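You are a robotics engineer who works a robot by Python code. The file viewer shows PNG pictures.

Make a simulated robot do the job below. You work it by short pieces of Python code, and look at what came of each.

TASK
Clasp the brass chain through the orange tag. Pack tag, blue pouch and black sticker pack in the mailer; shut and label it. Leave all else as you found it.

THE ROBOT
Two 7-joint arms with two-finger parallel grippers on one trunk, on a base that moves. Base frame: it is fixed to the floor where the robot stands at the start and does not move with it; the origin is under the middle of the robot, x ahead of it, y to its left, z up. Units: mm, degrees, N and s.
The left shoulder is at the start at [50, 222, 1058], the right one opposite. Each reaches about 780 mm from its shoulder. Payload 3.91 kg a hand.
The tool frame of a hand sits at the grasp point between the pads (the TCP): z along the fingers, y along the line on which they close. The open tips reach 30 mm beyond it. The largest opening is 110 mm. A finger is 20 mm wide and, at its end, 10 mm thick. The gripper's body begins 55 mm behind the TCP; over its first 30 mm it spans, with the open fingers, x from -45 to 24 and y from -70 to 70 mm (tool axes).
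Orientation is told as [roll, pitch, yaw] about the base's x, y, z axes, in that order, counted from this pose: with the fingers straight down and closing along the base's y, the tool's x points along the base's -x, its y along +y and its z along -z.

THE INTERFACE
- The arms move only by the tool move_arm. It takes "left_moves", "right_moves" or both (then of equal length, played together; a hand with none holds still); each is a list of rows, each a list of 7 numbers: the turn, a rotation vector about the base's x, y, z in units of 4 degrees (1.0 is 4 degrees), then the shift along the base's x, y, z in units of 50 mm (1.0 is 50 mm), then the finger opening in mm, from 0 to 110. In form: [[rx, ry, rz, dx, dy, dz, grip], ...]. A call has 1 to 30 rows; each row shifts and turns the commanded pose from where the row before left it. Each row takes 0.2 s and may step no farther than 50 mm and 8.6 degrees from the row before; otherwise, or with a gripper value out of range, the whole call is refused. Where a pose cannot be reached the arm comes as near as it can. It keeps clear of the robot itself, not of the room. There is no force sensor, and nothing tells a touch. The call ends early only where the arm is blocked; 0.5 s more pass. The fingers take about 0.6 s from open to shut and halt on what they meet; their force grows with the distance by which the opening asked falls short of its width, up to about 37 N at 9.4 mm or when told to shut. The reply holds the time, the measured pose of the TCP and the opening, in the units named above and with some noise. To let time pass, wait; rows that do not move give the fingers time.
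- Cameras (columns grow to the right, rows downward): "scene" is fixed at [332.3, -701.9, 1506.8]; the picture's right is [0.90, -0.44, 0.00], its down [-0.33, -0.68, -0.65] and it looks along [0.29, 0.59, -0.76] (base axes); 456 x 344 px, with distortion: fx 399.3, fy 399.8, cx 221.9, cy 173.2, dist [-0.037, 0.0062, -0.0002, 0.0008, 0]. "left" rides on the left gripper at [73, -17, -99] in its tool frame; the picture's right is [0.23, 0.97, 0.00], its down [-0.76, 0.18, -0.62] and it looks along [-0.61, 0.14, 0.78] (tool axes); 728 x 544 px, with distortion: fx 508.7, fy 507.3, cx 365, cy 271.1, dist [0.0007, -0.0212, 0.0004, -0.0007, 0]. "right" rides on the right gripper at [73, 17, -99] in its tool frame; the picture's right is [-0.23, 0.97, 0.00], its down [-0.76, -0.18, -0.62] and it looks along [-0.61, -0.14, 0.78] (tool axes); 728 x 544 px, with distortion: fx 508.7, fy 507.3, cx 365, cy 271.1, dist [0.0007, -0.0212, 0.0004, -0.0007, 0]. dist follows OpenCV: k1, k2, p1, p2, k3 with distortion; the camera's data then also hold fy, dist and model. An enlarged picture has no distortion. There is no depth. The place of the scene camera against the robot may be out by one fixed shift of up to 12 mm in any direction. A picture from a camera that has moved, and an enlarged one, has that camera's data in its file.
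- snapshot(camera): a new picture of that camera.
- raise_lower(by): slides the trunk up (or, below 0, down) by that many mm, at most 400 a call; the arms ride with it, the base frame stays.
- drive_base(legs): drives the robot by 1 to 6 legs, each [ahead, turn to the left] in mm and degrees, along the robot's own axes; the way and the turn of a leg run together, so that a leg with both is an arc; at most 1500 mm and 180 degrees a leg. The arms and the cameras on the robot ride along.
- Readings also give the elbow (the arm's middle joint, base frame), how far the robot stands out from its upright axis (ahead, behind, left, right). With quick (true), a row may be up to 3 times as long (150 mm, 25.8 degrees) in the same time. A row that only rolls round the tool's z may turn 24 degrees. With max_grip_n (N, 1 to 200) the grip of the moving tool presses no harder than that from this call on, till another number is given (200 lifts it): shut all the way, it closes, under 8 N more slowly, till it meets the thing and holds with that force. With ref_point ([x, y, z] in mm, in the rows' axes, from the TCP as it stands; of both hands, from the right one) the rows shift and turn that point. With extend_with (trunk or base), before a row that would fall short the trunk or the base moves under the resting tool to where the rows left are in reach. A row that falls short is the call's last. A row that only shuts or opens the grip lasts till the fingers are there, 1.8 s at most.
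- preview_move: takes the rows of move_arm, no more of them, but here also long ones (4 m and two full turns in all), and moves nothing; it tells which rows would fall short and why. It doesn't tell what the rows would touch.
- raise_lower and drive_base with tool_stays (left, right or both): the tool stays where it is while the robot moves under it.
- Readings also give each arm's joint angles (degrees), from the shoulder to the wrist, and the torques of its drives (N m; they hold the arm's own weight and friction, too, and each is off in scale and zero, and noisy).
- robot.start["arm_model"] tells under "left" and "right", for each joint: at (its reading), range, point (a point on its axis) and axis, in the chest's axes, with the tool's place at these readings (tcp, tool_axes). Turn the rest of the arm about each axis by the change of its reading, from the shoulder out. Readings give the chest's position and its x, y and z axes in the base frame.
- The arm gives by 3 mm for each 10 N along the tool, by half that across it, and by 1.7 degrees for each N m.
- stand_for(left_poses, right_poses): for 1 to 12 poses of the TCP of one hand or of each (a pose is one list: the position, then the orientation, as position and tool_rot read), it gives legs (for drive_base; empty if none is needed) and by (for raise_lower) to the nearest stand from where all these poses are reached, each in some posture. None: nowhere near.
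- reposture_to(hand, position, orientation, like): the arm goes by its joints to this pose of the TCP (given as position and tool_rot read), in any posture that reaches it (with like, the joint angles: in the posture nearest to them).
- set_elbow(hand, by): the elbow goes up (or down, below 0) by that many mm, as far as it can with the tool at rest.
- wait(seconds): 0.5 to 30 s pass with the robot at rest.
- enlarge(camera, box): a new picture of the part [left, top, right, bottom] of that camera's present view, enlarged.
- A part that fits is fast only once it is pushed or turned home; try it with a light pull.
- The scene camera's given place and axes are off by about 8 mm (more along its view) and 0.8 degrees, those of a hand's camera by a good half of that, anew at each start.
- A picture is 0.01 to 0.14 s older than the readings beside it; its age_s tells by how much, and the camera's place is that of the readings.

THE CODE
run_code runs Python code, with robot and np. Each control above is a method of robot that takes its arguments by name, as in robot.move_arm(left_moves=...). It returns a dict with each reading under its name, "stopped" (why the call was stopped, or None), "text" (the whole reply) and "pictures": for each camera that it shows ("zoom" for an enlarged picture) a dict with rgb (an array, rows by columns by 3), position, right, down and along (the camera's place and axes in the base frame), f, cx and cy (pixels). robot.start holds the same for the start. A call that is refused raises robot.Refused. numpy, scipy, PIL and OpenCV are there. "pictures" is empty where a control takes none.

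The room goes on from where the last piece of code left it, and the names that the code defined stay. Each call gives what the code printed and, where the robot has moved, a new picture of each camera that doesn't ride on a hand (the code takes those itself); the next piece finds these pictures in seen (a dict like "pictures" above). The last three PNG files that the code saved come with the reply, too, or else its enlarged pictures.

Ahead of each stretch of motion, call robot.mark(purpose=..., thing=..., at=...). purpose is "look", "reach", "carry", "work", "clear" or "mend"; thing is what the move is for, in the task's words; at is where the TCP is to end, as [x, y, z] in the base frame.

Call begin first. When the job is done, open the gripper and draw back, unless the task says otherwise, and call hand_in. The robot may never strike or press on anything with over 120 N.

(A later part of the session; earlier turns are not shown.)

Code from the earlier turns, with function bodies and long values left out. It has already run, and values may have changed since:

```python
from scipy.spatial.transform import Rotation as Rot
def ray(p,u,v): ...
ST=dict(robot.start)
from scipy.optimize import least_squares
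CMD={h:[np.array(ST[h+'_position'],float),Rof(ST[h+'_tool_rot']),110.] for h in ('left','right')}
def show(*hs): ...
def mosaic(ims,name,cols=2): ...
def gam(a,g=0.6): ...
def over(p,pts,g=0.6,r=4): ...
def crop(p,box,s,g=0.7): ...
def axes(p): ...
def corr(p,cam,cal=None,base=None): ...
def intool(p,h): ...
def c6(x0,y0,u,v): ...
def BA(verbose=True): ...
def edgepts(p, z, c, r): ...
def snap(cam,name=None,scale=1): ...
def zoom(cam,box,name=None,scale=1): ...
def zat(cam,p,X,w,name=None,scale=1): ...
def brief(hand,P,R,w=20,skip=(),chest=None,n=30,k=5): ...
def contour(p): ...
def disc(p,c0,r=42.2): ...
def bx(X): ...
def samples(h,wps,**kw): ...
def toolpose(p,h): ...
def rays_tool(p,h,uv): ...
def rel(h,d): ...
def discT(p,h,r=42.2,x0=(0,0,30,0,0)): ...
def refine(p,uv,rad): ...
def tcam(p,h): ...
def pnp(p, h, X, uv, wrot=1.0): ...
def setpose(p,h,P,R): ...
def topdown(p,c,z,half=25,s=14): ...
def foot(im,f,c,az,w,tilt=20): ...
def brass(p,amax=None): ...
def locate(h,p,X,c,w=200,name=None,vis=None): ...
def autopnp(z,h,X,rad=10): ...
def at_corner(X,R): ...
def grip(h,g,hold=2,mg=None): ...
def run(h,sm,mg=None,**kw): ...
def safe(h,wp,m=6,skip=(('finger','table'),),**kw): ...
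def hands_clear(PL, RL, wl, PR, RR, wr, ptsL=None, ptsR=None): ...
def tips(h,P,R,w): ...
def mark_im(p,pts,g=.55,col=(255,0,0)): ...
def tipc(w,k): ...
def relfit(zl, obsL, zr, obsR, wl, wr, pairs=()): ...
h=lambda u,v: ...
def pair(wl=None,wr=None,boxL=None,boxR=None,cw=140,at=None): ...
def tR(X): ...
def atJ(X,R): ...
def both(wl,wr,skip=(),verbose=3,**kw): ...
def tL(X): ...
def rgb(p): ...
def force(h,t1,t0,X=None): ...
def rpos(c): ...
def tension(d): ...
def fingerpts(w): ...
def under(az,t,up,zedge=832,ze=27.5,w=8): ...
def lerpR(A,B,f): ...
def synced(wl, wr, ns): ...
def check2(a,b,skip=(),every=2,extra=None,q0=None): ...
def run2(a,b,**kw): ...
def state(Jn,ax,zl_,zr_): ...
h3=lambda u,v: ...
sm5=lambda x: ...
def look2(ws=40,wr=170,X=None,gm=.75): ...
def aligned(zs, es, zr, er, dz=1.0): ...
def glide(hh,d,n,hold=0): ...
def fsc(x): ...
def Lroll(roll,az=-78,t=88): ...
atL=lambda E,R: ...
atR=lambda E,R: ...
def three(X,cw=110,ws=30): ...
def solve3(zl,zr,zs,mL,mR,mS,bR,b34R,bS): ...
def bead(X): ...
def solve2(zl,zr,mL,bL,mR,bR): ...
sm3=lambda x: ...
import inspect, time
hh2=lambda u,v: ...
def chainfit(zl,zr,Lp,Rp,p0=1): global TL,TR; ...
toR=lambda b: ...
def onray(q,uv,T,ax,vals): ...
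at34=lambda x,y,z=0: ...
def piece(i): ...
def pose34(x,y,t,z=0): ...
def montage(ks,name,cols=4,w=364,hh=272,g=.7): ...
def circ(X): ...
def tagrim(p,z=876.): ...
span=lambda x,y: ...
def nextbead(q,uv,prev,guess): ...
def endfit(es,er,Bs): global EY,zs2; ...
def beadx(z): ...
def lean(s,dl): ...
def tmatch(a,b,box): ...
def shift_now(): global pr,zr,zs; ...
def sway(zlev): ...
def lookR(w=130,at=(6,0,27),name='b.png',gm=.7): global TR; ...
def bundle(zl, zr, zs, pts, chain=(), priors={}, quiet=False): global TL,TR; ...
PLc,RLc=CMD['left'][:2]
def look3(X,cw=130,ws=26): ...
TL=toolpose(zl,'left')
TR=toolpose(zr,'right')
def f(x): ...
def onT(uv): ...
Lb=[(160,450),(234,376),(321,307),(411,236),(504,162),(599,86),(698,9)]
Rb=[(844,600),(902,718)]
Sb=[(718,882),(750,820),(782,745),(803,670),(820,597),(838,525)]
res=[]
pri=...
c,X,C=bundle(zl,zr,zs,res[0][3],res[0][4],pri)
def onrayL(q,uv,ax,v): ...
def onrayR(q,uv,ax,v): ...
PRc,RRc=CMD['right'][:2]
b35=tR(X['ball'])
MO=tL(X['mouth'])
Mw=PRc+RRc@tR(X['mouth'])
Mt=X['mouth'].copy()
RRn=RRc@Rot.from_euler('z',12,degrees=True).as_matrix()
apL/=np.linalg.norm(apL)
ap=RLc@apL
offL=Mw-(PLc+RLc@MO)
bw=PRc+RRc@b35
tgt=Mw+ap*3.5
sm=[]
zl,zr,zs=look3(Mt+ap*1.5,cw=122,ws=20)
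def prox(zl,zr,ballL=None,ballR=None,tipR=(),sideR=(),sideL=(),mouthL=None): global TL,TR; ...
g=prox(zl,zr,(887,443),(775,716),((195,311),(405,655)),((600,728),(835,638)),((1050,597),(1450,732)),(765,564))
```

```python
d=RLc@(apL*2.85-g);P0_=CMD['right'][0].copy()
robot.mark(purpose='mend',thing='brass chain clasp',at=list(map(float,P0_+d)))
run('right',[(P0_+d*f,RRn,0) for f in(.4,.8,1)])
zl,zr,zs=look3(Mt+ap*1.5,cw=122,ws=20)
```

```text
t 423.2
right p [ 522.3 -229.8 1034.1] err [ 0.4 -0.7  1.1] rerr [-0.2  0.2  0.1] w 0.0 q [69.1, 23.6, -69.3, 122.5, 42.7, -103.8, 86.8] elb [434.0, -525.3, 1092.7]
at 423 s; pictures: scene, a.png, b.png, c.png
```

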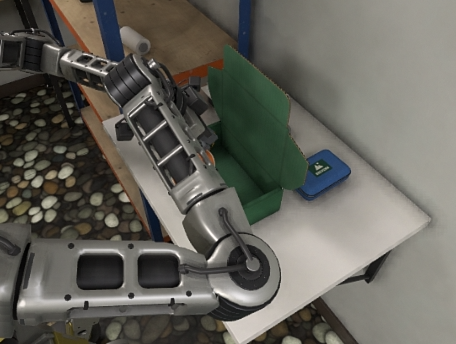

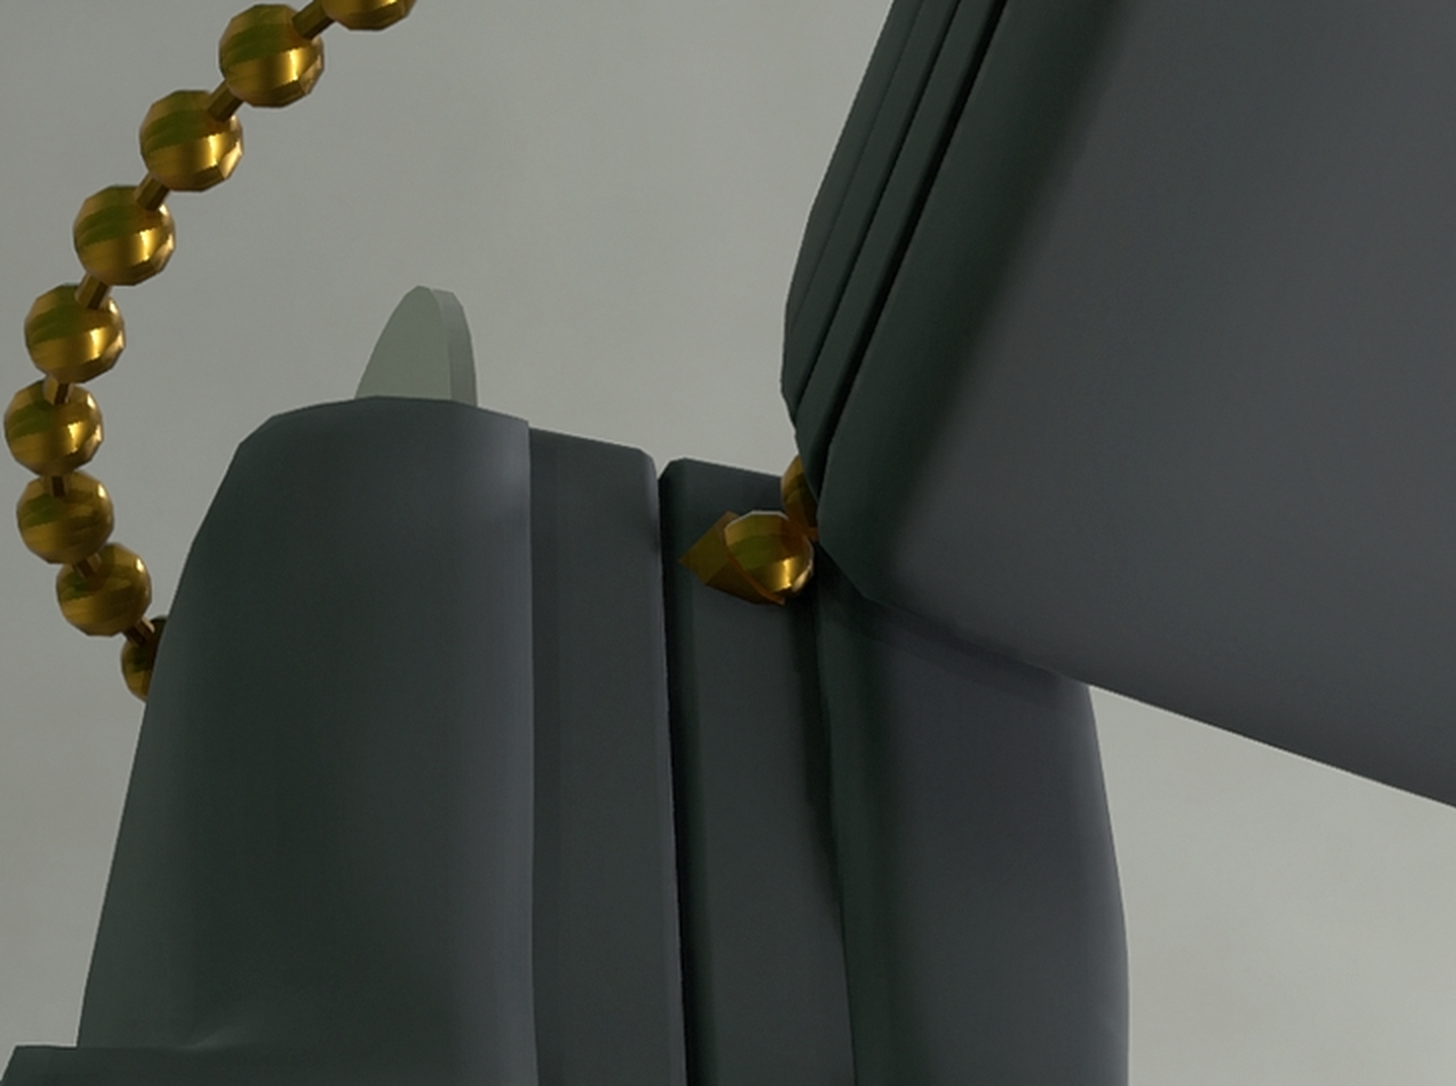

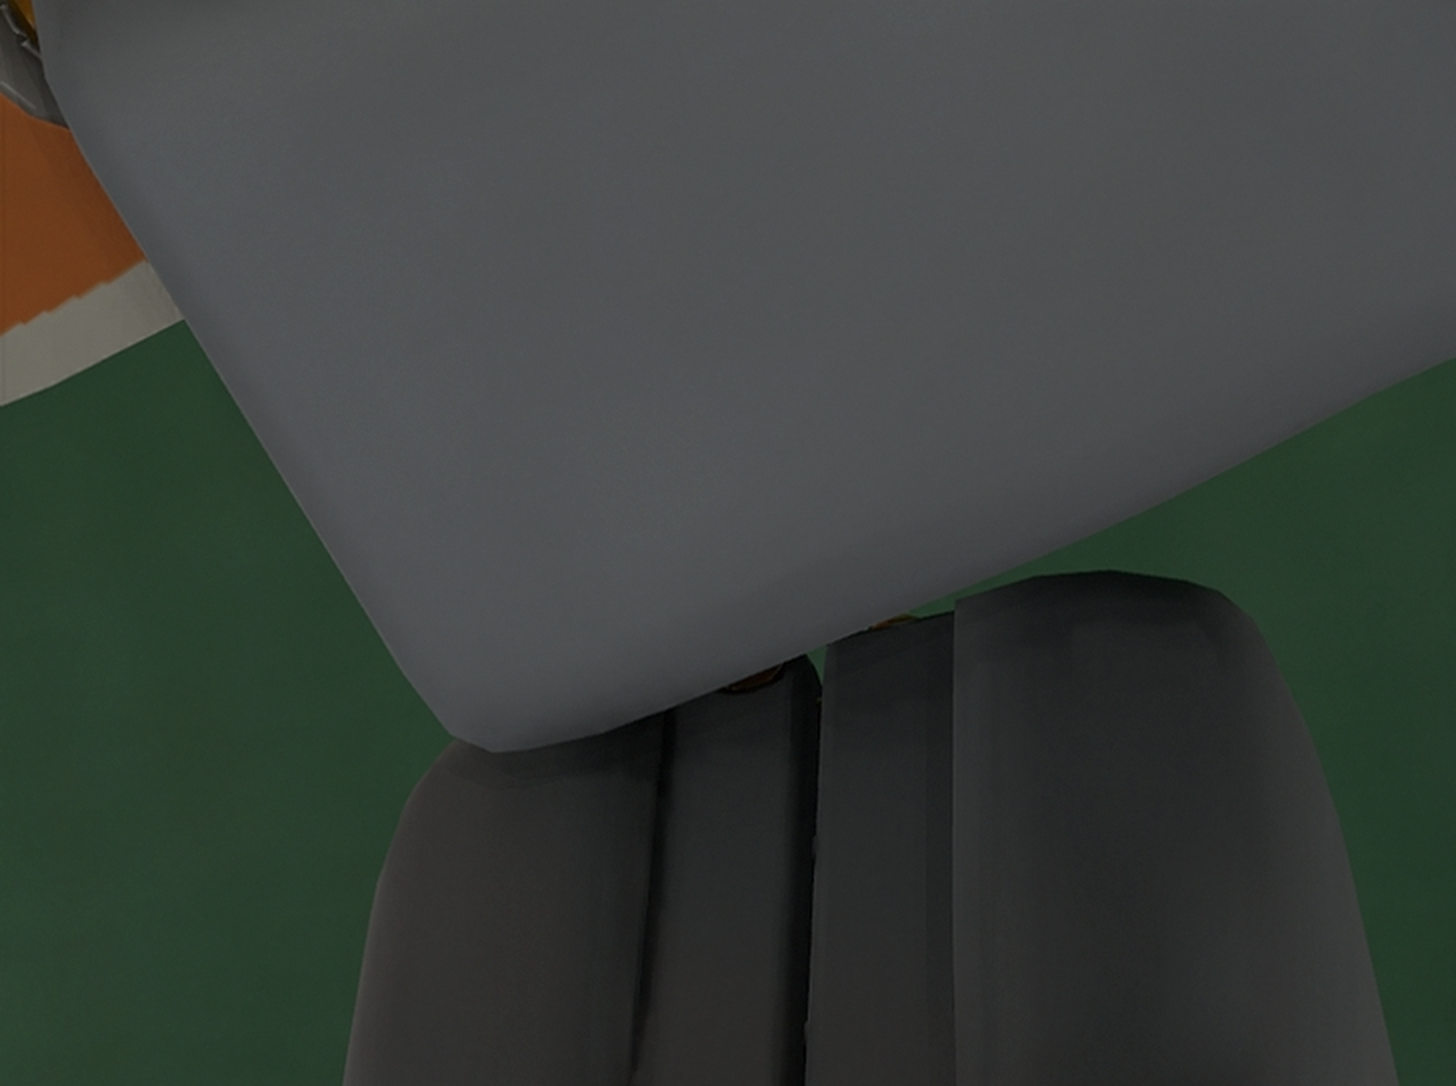

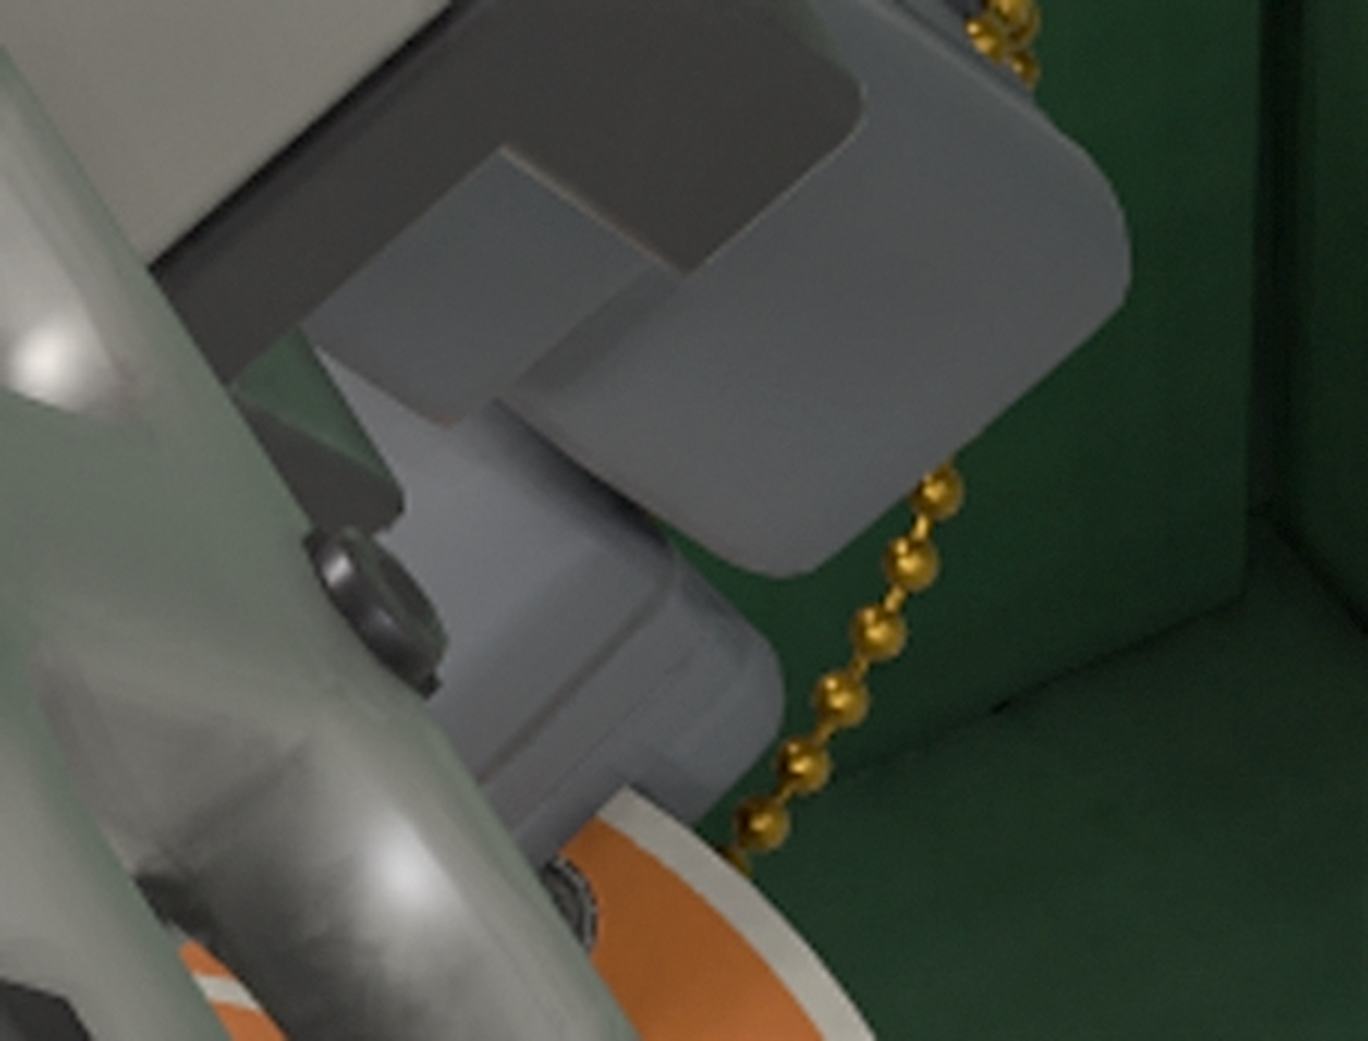

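```python
g=prox(zl,zr,(830,493),None,((185,320),(400,665)),((600,733),(830,643),(1100,532)),((1088,684),(1450,804)),(765,558))
```

```text
res [-0.11  0.05 -0.15  0.01  0.04 -0.18  0.21  0.18  0.19 -0.05] 
ball R [11.07 -1.4  28.12] mouth L [10.13  2.23 25.17] ball-mouth in L [ 2.09  1.   -0.22] dist 2.33 along 2.31 lat [ 0.11 -0.14  0.15]
at 423 s; pictures: none, as the robot has not moved
```

```python
d=RLc@(apL*0.95-g);P0_=CMD['right'][0].copy()
TQ7=(ST['left_joint torques'],ST['right_joint torques'])
robot.mark(purpose='mend',thing='brass chain clasp, press home',at=list(map(float,P0_+d)))
run('right',[(P0_+d*f,RRn,0) for f in(.35,.7,1,1)])
print(force('left',ST['left_joint torques'],TQ7[0],Mw),force('right',ST['right_joint torques'],TQ7[1],Mw))
zl,zr,zs=look3(Mt+ap*1.5,cw=122,ws=20)
```

```text
t 424.1
right p [ 522.1 -228.2 1034. ] err [1.1 1.1 2. ] rerr [-0.1  0.1  0.3] w 0.0 q [69.1, 23.5, -69.3, 122.7, 42.6, -104.0, 86.9] elb [432.3, -523.7, 1093.4]
[ 0.6 -0.3  0. ] [ 0.6 -0.  -0.7]
at 424 s; pictures: scene, a.png, b.png, c.png
```

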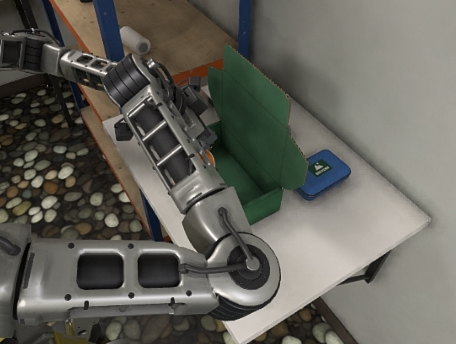

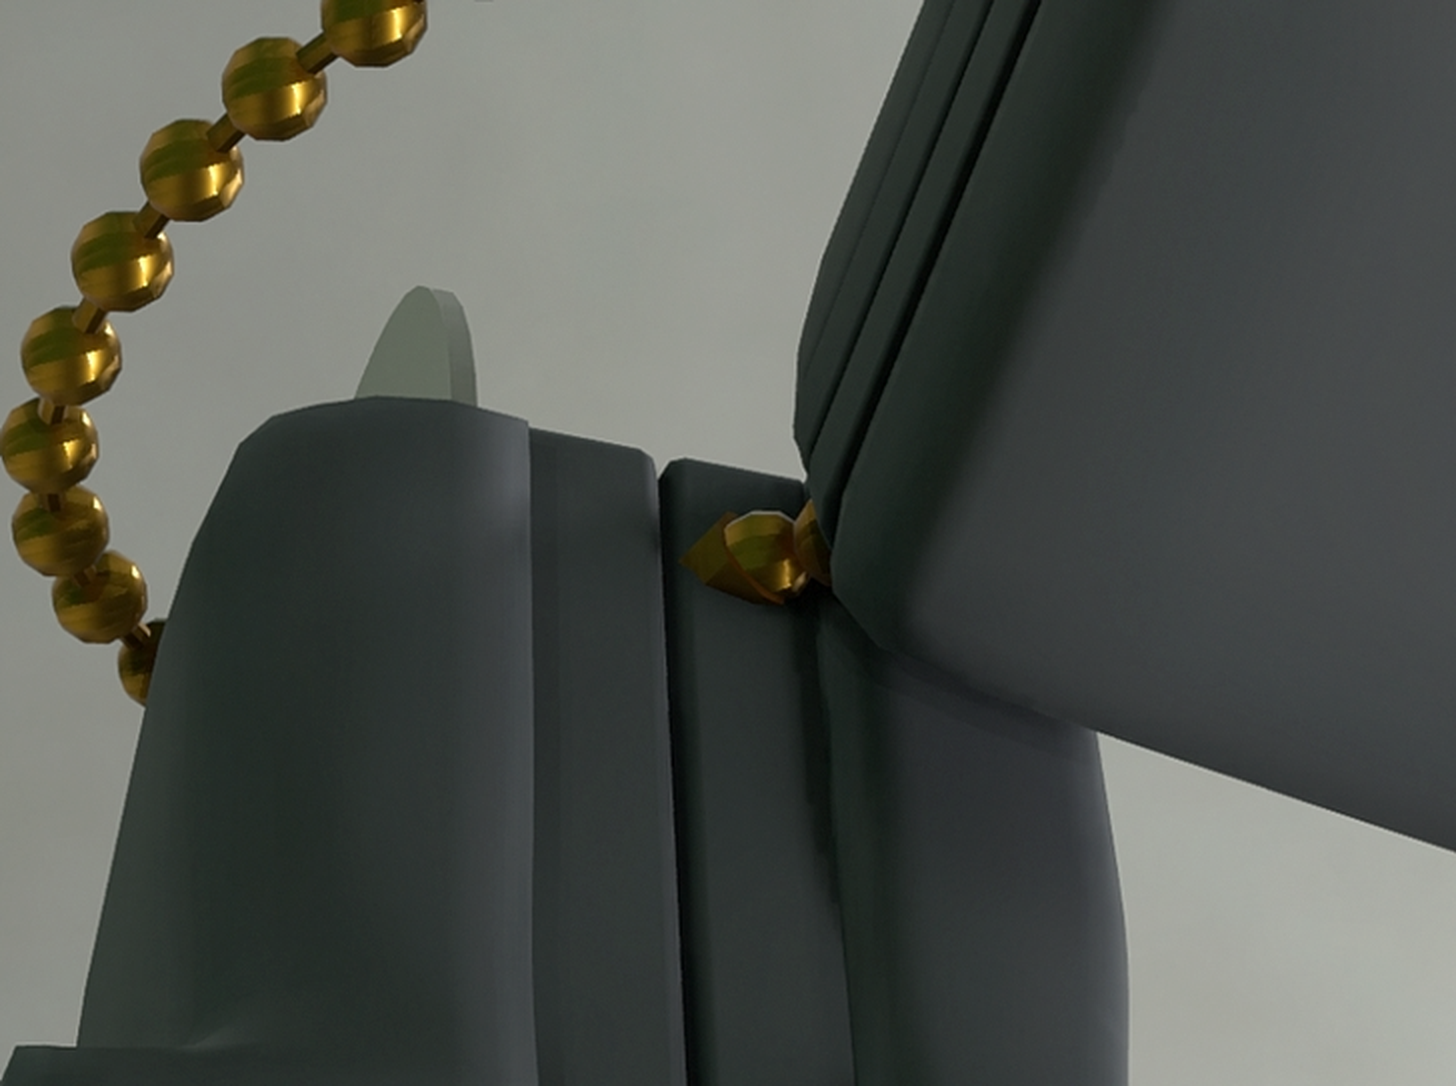

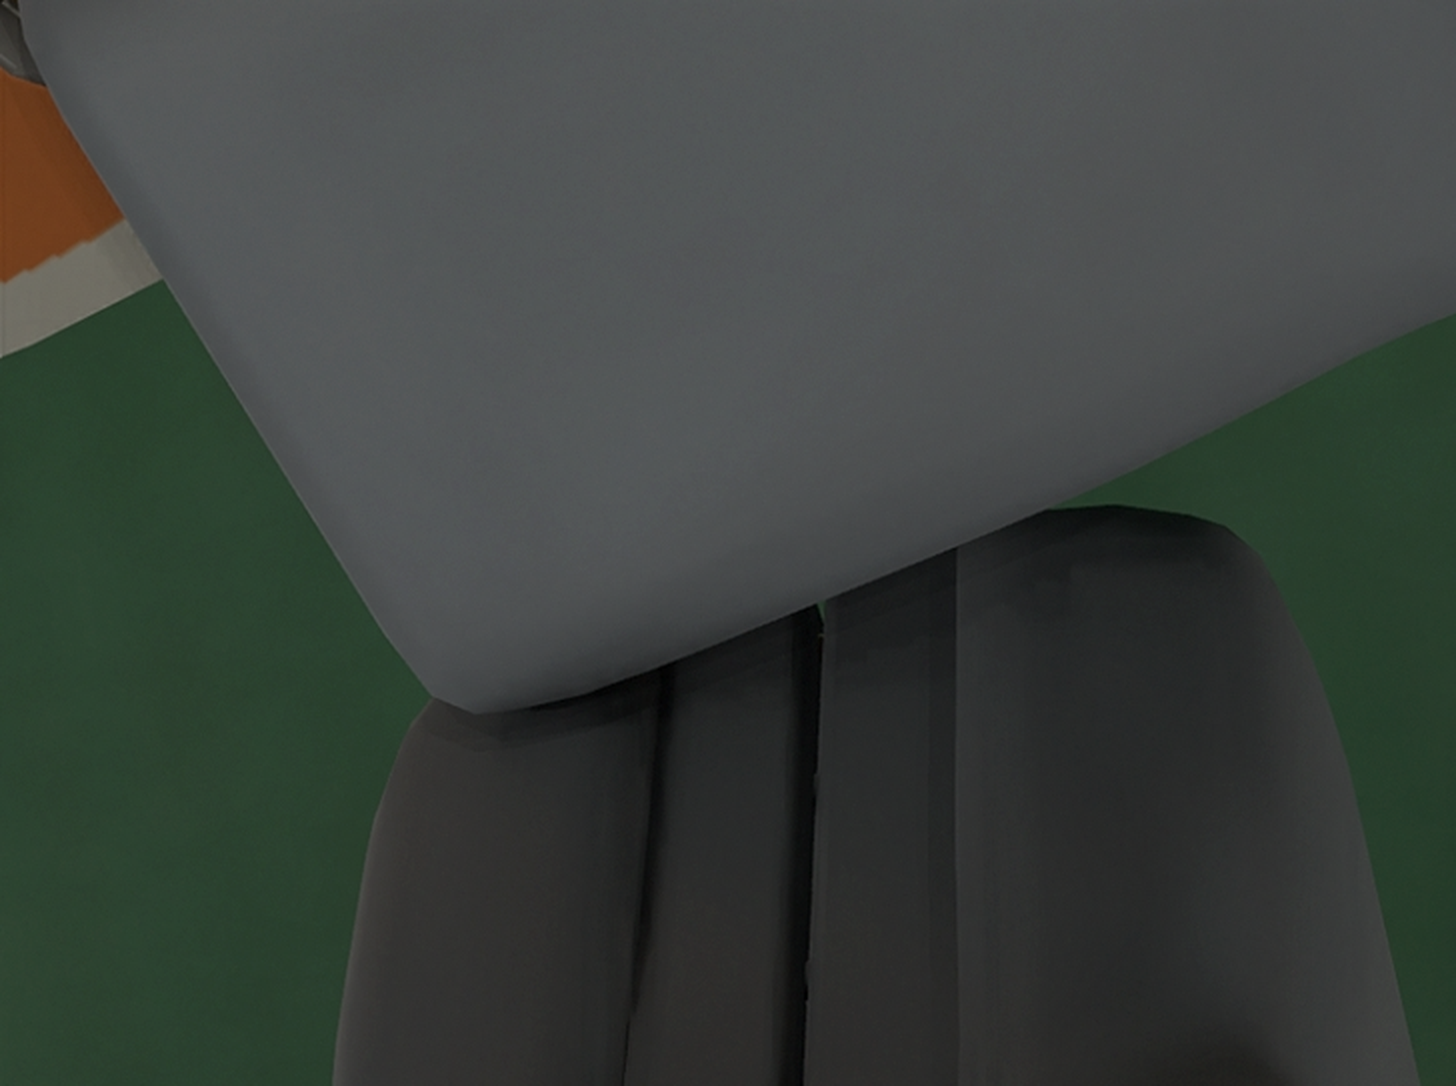

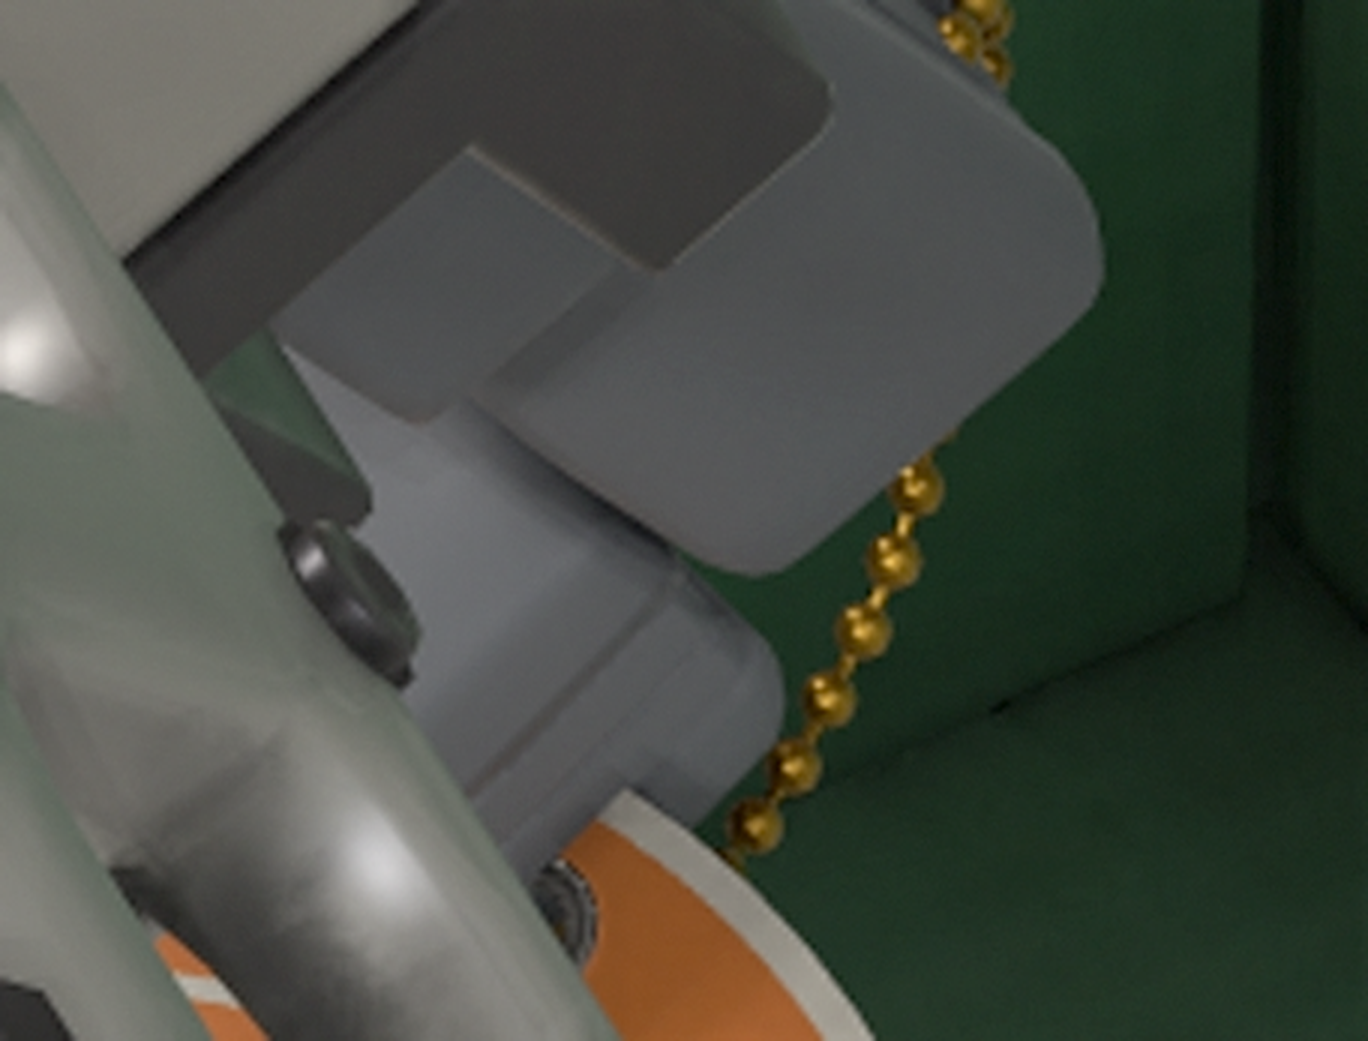

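```python
g=prox(zl,zr,(843,540),None,((163,281),(383,632)),((580,695),(820,603),(1050,509)),((1097,731),(1450,850)),(765,558))
```

```text
res [-0.17  0.09 -0.28  0.07  0.05 -0.19  0.35  0.33  0.03  0.03] 
ball R [11.07 -1.4  28.12] mouth L [10.13  2.23 25.17] ball-mouth in L [ 1.39  1.43 -1.03] dist 2.25 along 2.06 lat [-0.37  0.42 -0.7 ]
at 424 s; pictures: none, as the robot has not moved
```

```python
Phome=CMD['right'][0].copy()
robot.mark(purpose='mend',thing='brass chain clasp, light pull',at=list(map(float,Phome+ap*4.6)))
r=run('right',[(Phome+ap*k,RRn,0) for k in(1.4,3.2,4.6)]);show('left')
print(force('left',ST['left_joint torques'],TQ7[0],Mw),force('right',ST['right_joint torques'],TQ7[1],Mw))
zl,zr,zs=look3(Mt+ap*1.5,cw=122,ws=20)
```

```text
t 425.0
right p [ 522.6 -228.4 1037.3] err [-0.7 -0.2  1.5] rerr [-0.1  0.1  0.3] w 0.0 q [69.5, 23.2, -68.9, 122.2, 43.0, -104.1, 86.6] elb [434.3, -521.0, 1094.0]
left p [ 514.2 -205.5  997.2] err [-0.6  2.   0. ] rerr [ 0.1 -0.1  0.3] w 0.0 q [44.5, 41.3, -67.0, 103.6, 144.8, -26.2, 152.2] elb [284.2, 196.4, 1022.7]
[ 0.2  0.8 -0.2] [0.7 0.5 0.6]
at 425 s; pictures: scene, a.png, b.png, c.png
```

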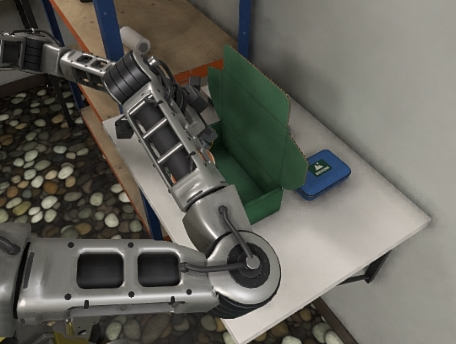

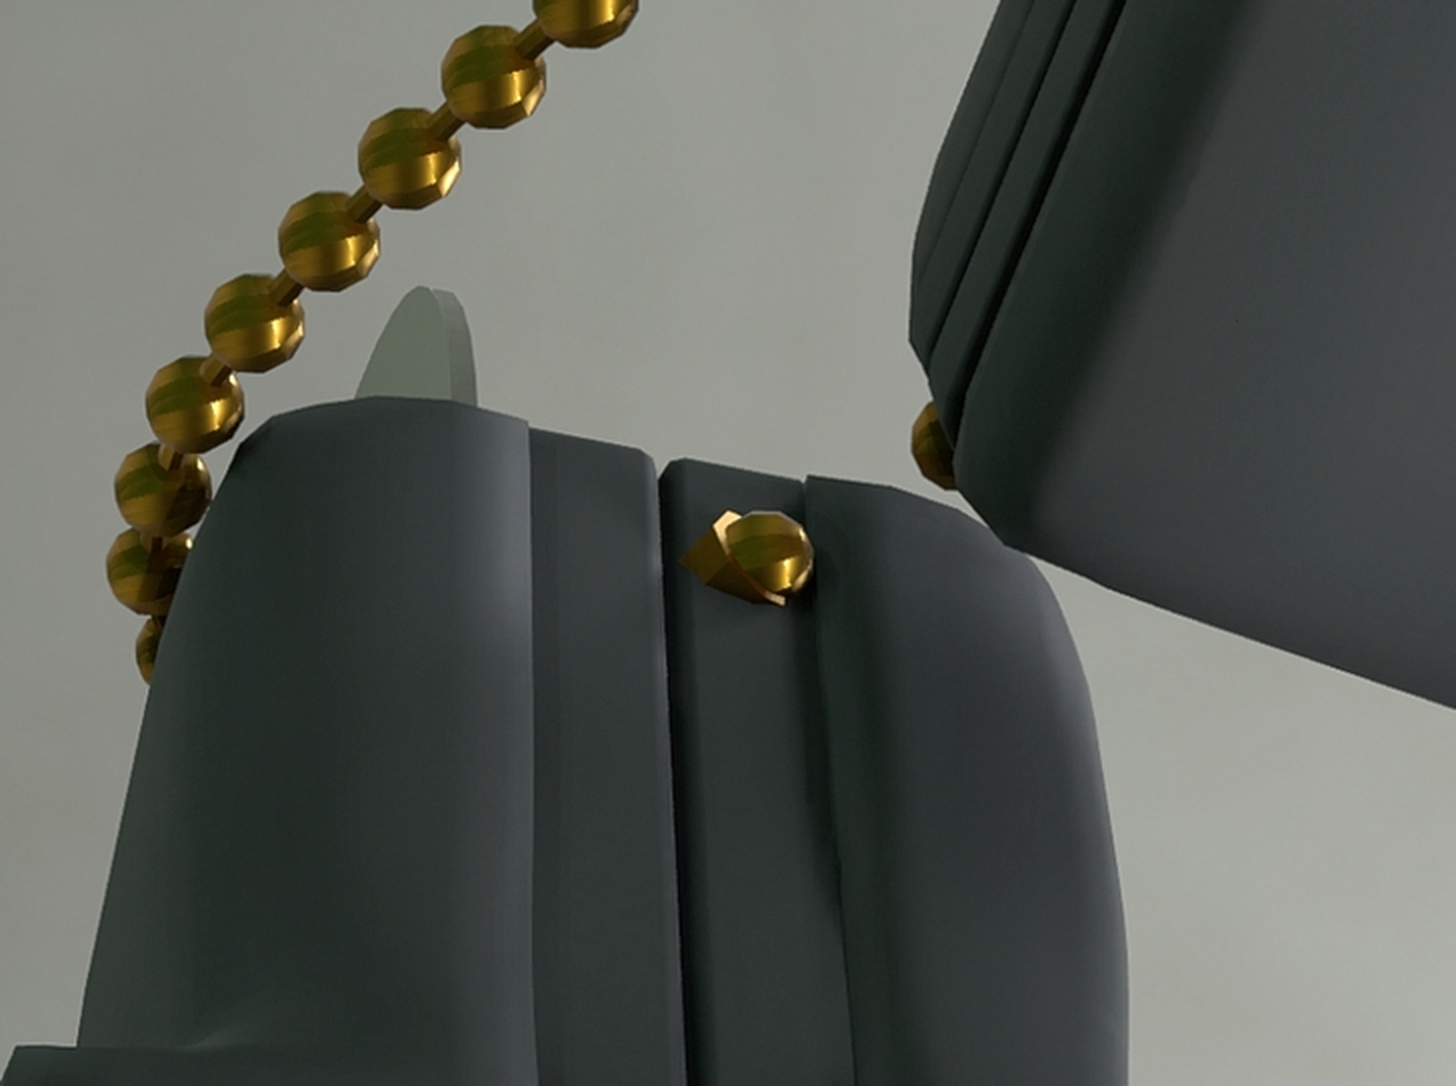

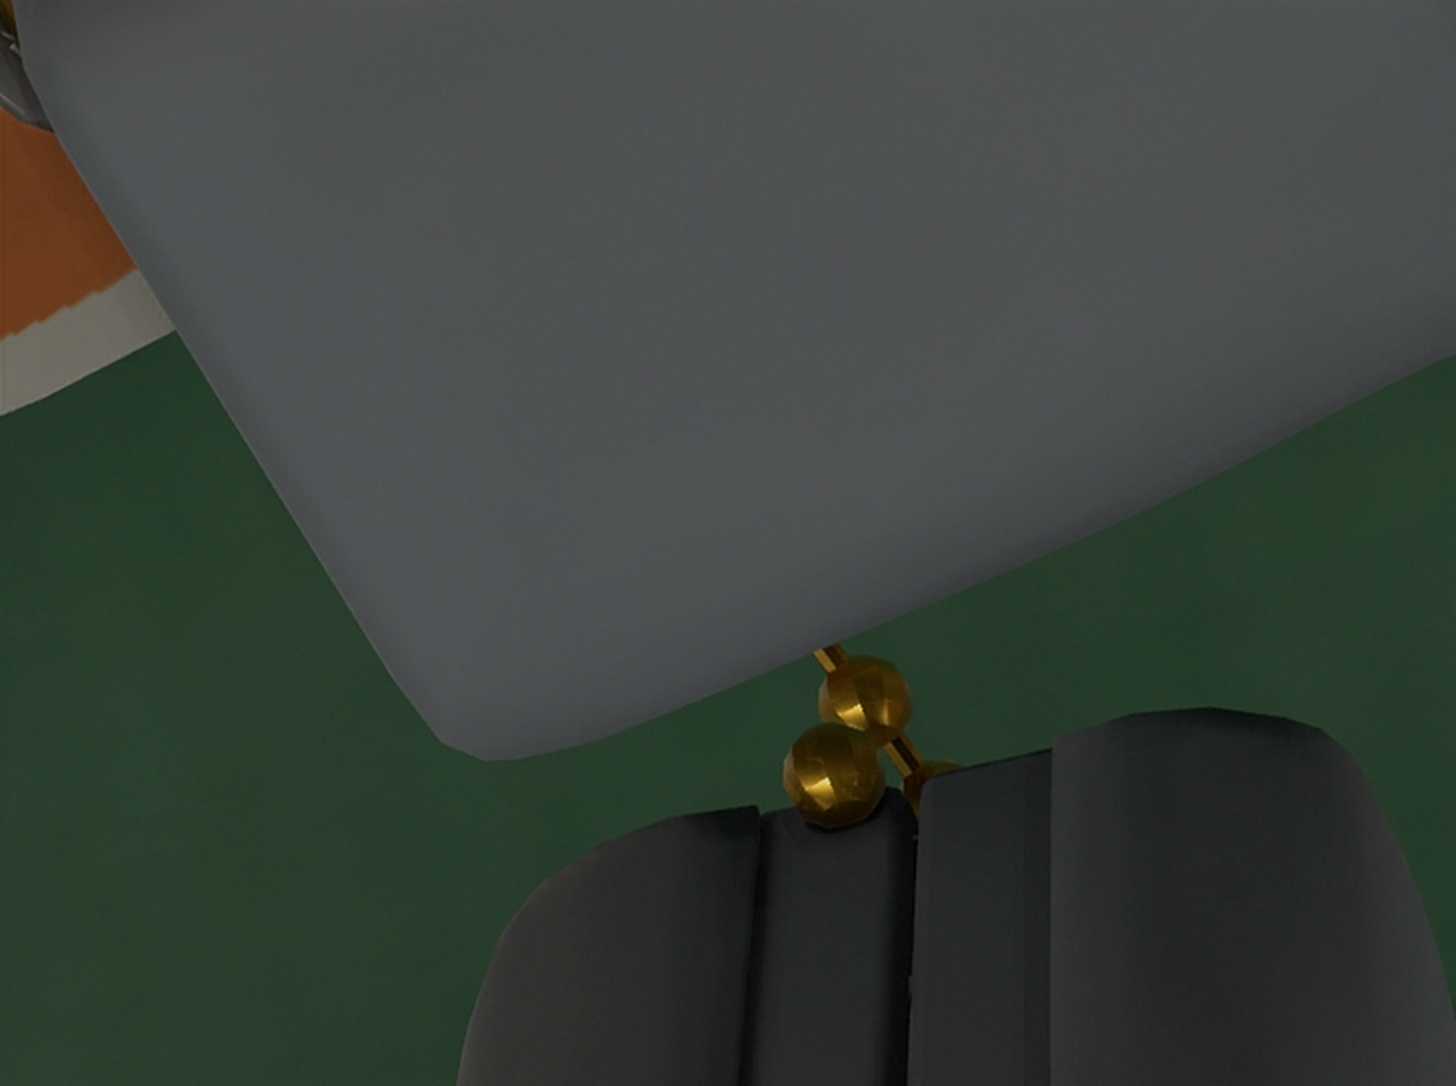

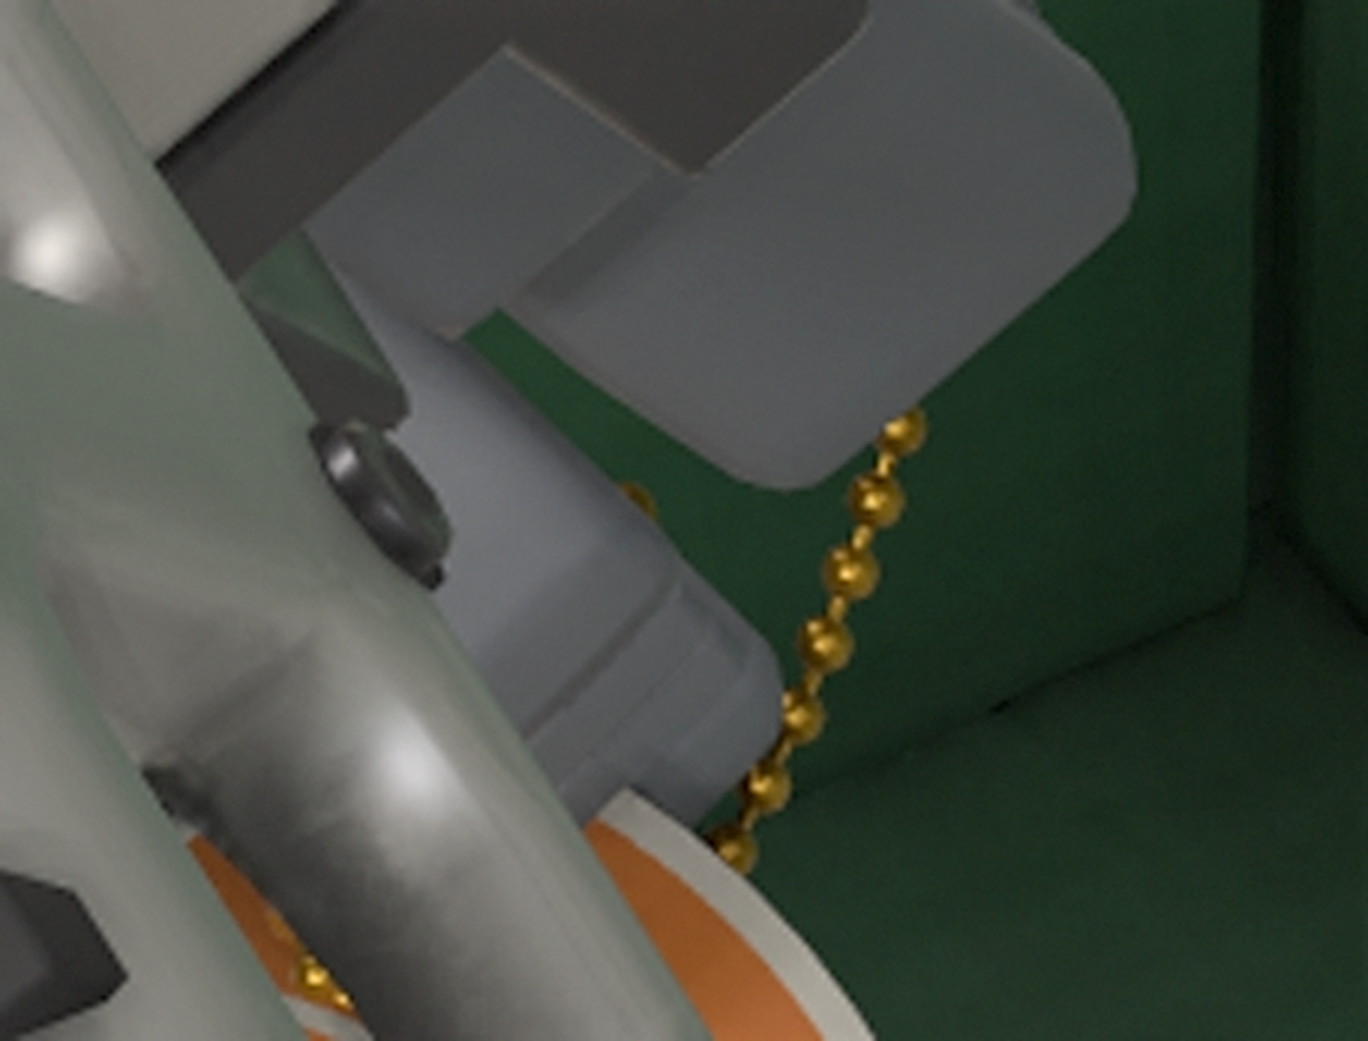

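```python
g=prox(zl,zr,(961,440),(834,777),((176,330),(390,675)),((600,740),(820,648),(1100,531)),((1110,589),(1450,706)),(765,558))
print('commanded',apL*5.55)
```

```text
res [-0.09  0.04 -0.15 -0.07  0.13  0.1   0.1   0.1  -0.02  0.  ] 
ball R [11.01 -1.42 28.09] mouth L [10.13  2.23 25.17] ball-mouth in L [ 4.72  3.33 -1.42] dist 5.95 along 5.9 lat [-0.33  0.42 -0.47]
commanded [ 4.7  2.7 -0.9]
at 425 s; pictures: none, as the robot has not moved
```

```python
d=RLc@(apL*2.75-g);P0_=CMD['right'][0].copy()
robot.mark(purpose='mend',thing='brass chain clasp',at=list(map(float,P0_+d)))
run('right',[(P0_+d*f,RRn,0) for f in(.35,.75,.95,1)])
zl,zr,zs=look3(Mt+ap*1.5,cw=122,ws=20)
import os
os.remove('c.png')
```

```text
t 426.2
right p [ 521.4 -230.8 1034.3] err [-0.9 -1.5  1.4] rerr [-0.1  0.1  0.2] w 0.0 q [69.0, 23.7, -69.2, 122.7, 42.6, -103.8, 86.7] elb [432.2, -527.7, 1090.7]
at 426 s; pictures: scene, a.png, b.png
```

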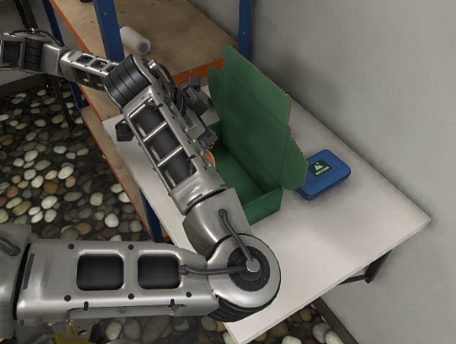

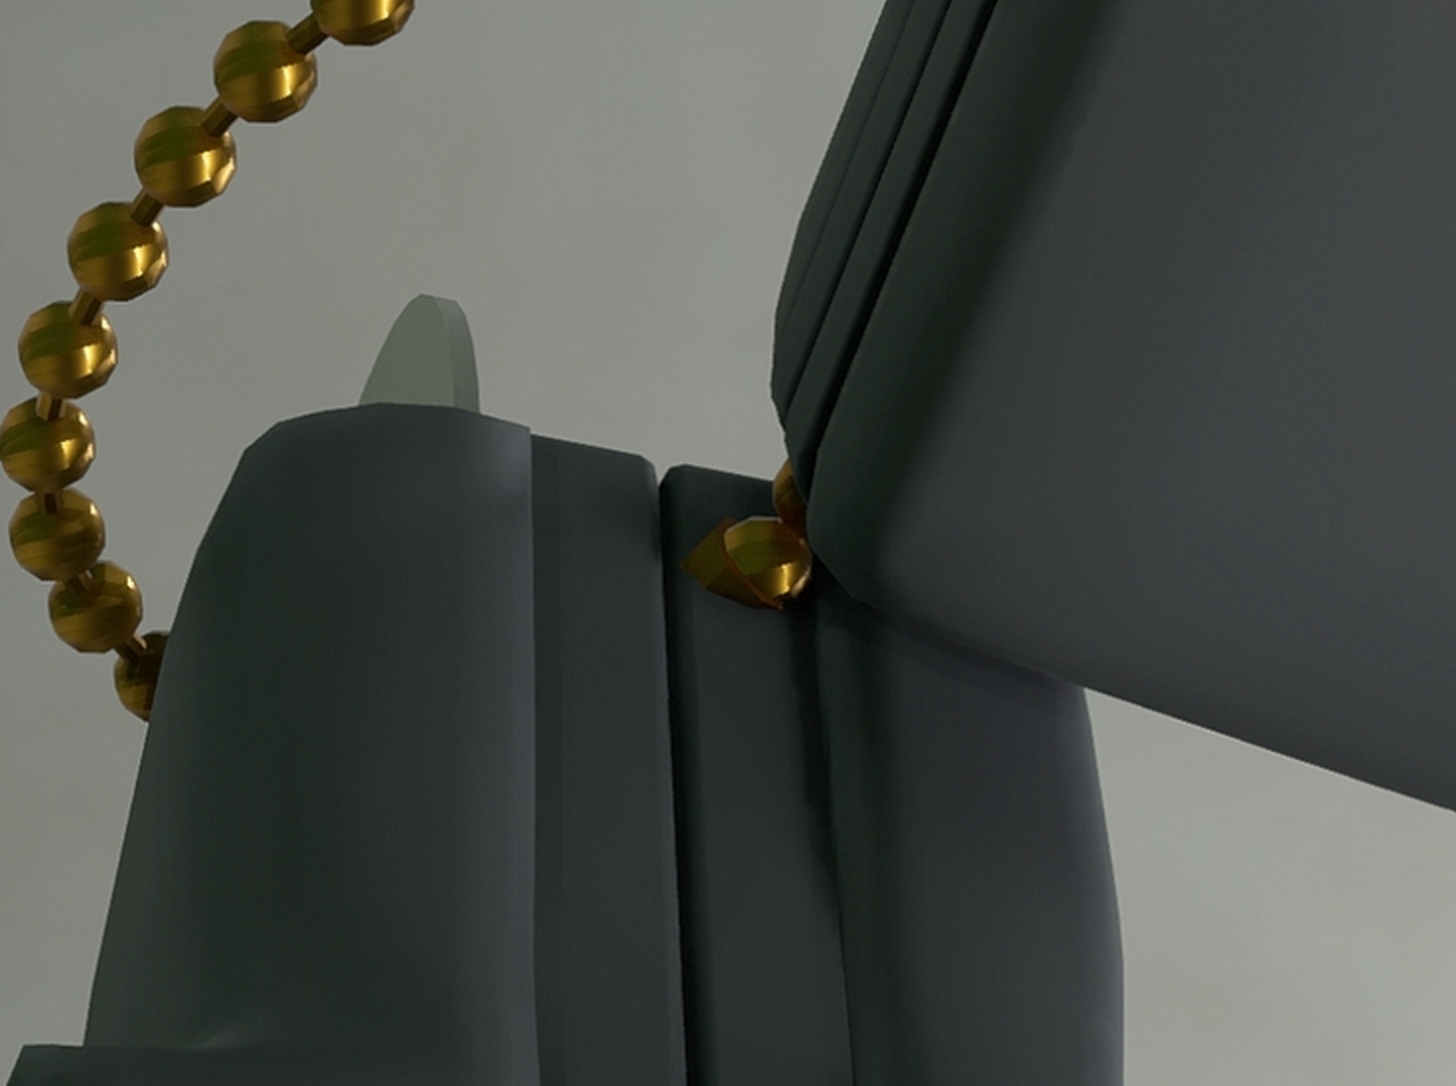

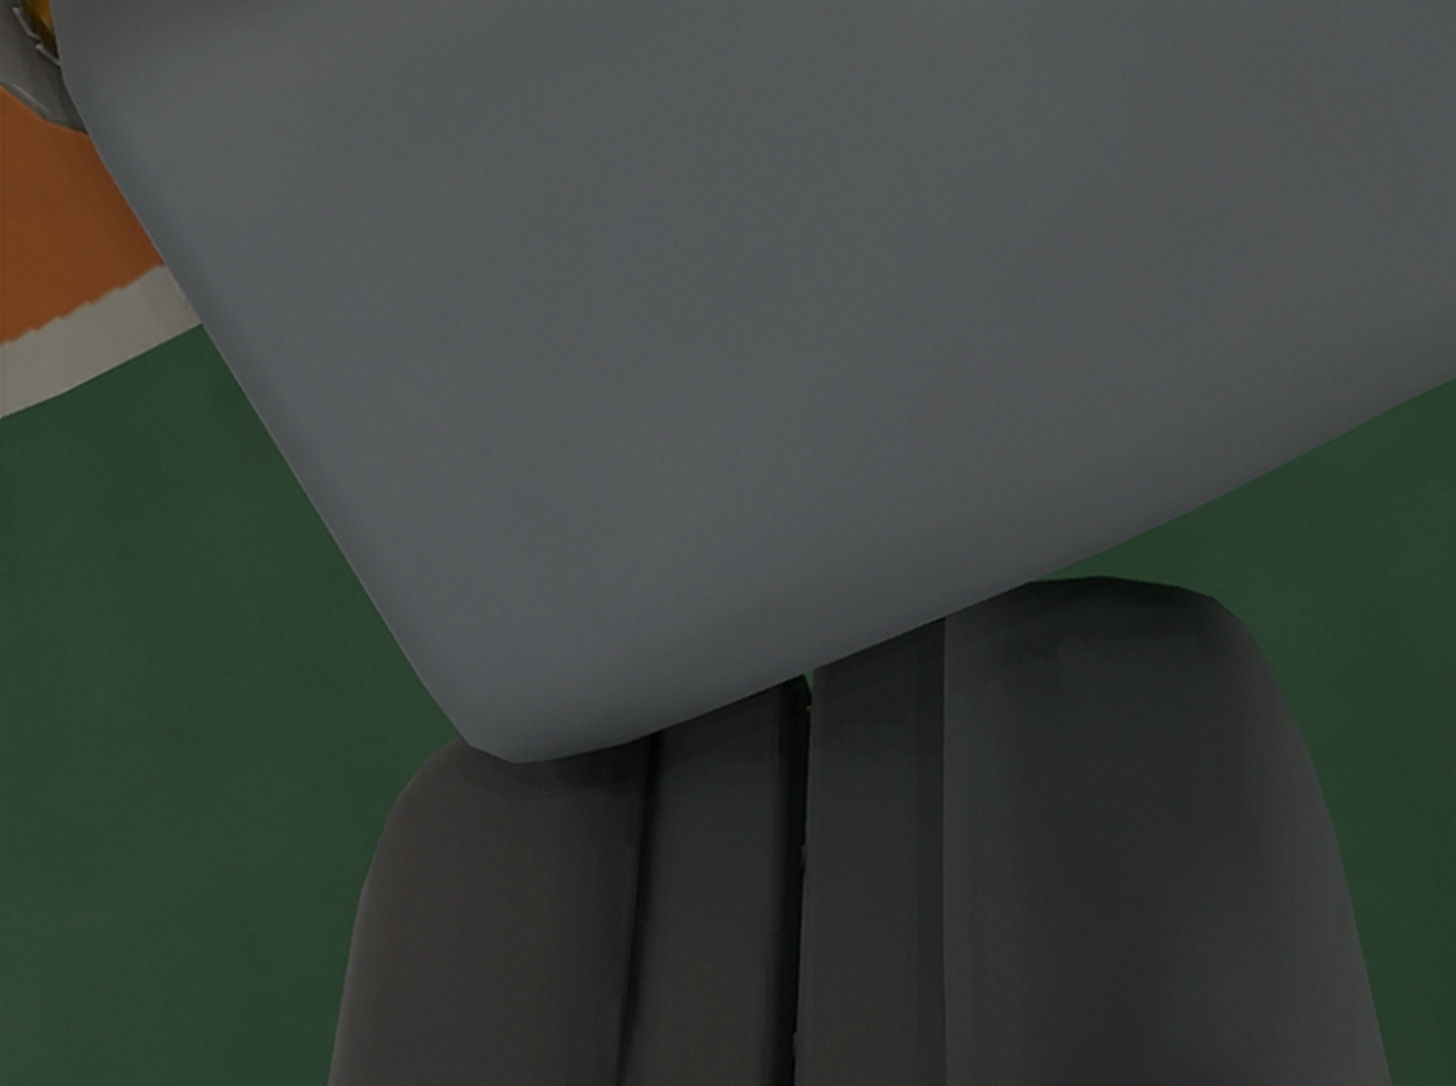

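```python
g=prox(zl,zr,(822,497),None,((201,325),(420,677)),((620,743),(812,670),(1100,555)),((1084,688),(1450,808)),(765,564))
```

```text
res [-0.17  0.09 -0.31  0.18 -0.04 -0.21  0.29  0.52  0.14 -0.16] 
ball R [11.07 -1.4  28.12] mouth L [10.12  2.25 25.17] ball-mouth in L [1.75 0.92 0.43] dist 2.02 along 1.88 lat [ 0.14 -0.01  0.73]
at 426 s; pictures: none, as the robot has not moved
```

```python
d=RLc@np.array([-1.7,-1.0,-0.05]);P0_=CMD['right'][0].copy()
TQ8=(ST['left_joint torques'],ST['right_joint torques'])
robot.mark(purpose='mend',thing='brass chain clasp, press home',at=list(map(float,P0_+d)))
run('right',[(P0_+d*f,RRn,0) for f in(.3,.65,.9,1,1)])
print(force('left',ST['left_joint torques'],TQ8[0],Mw),force('right',ST['right_joint torques'],TQ8[1],Mw))
zl,zr,zs=look3(Mt+ap*1.5,cw=122,ws=20);os.remove('c.png')
```

```text
t 427.3
right p [ 521.5 -229.7 1033.6] err [ 0.2 -0.3  2.3] rerr [-0.1 -0.   0.2] w 0.0 q [68.9, 23.6, -69.3, 122.7, 42.4, -103.9, 86.8] elb [432.1, -524.1, 1091.4]
[0.5 0.9 0.6] [-1.4 -0.4 -1.5]
at 427 s; pictures: scene, a.png, b.png
```

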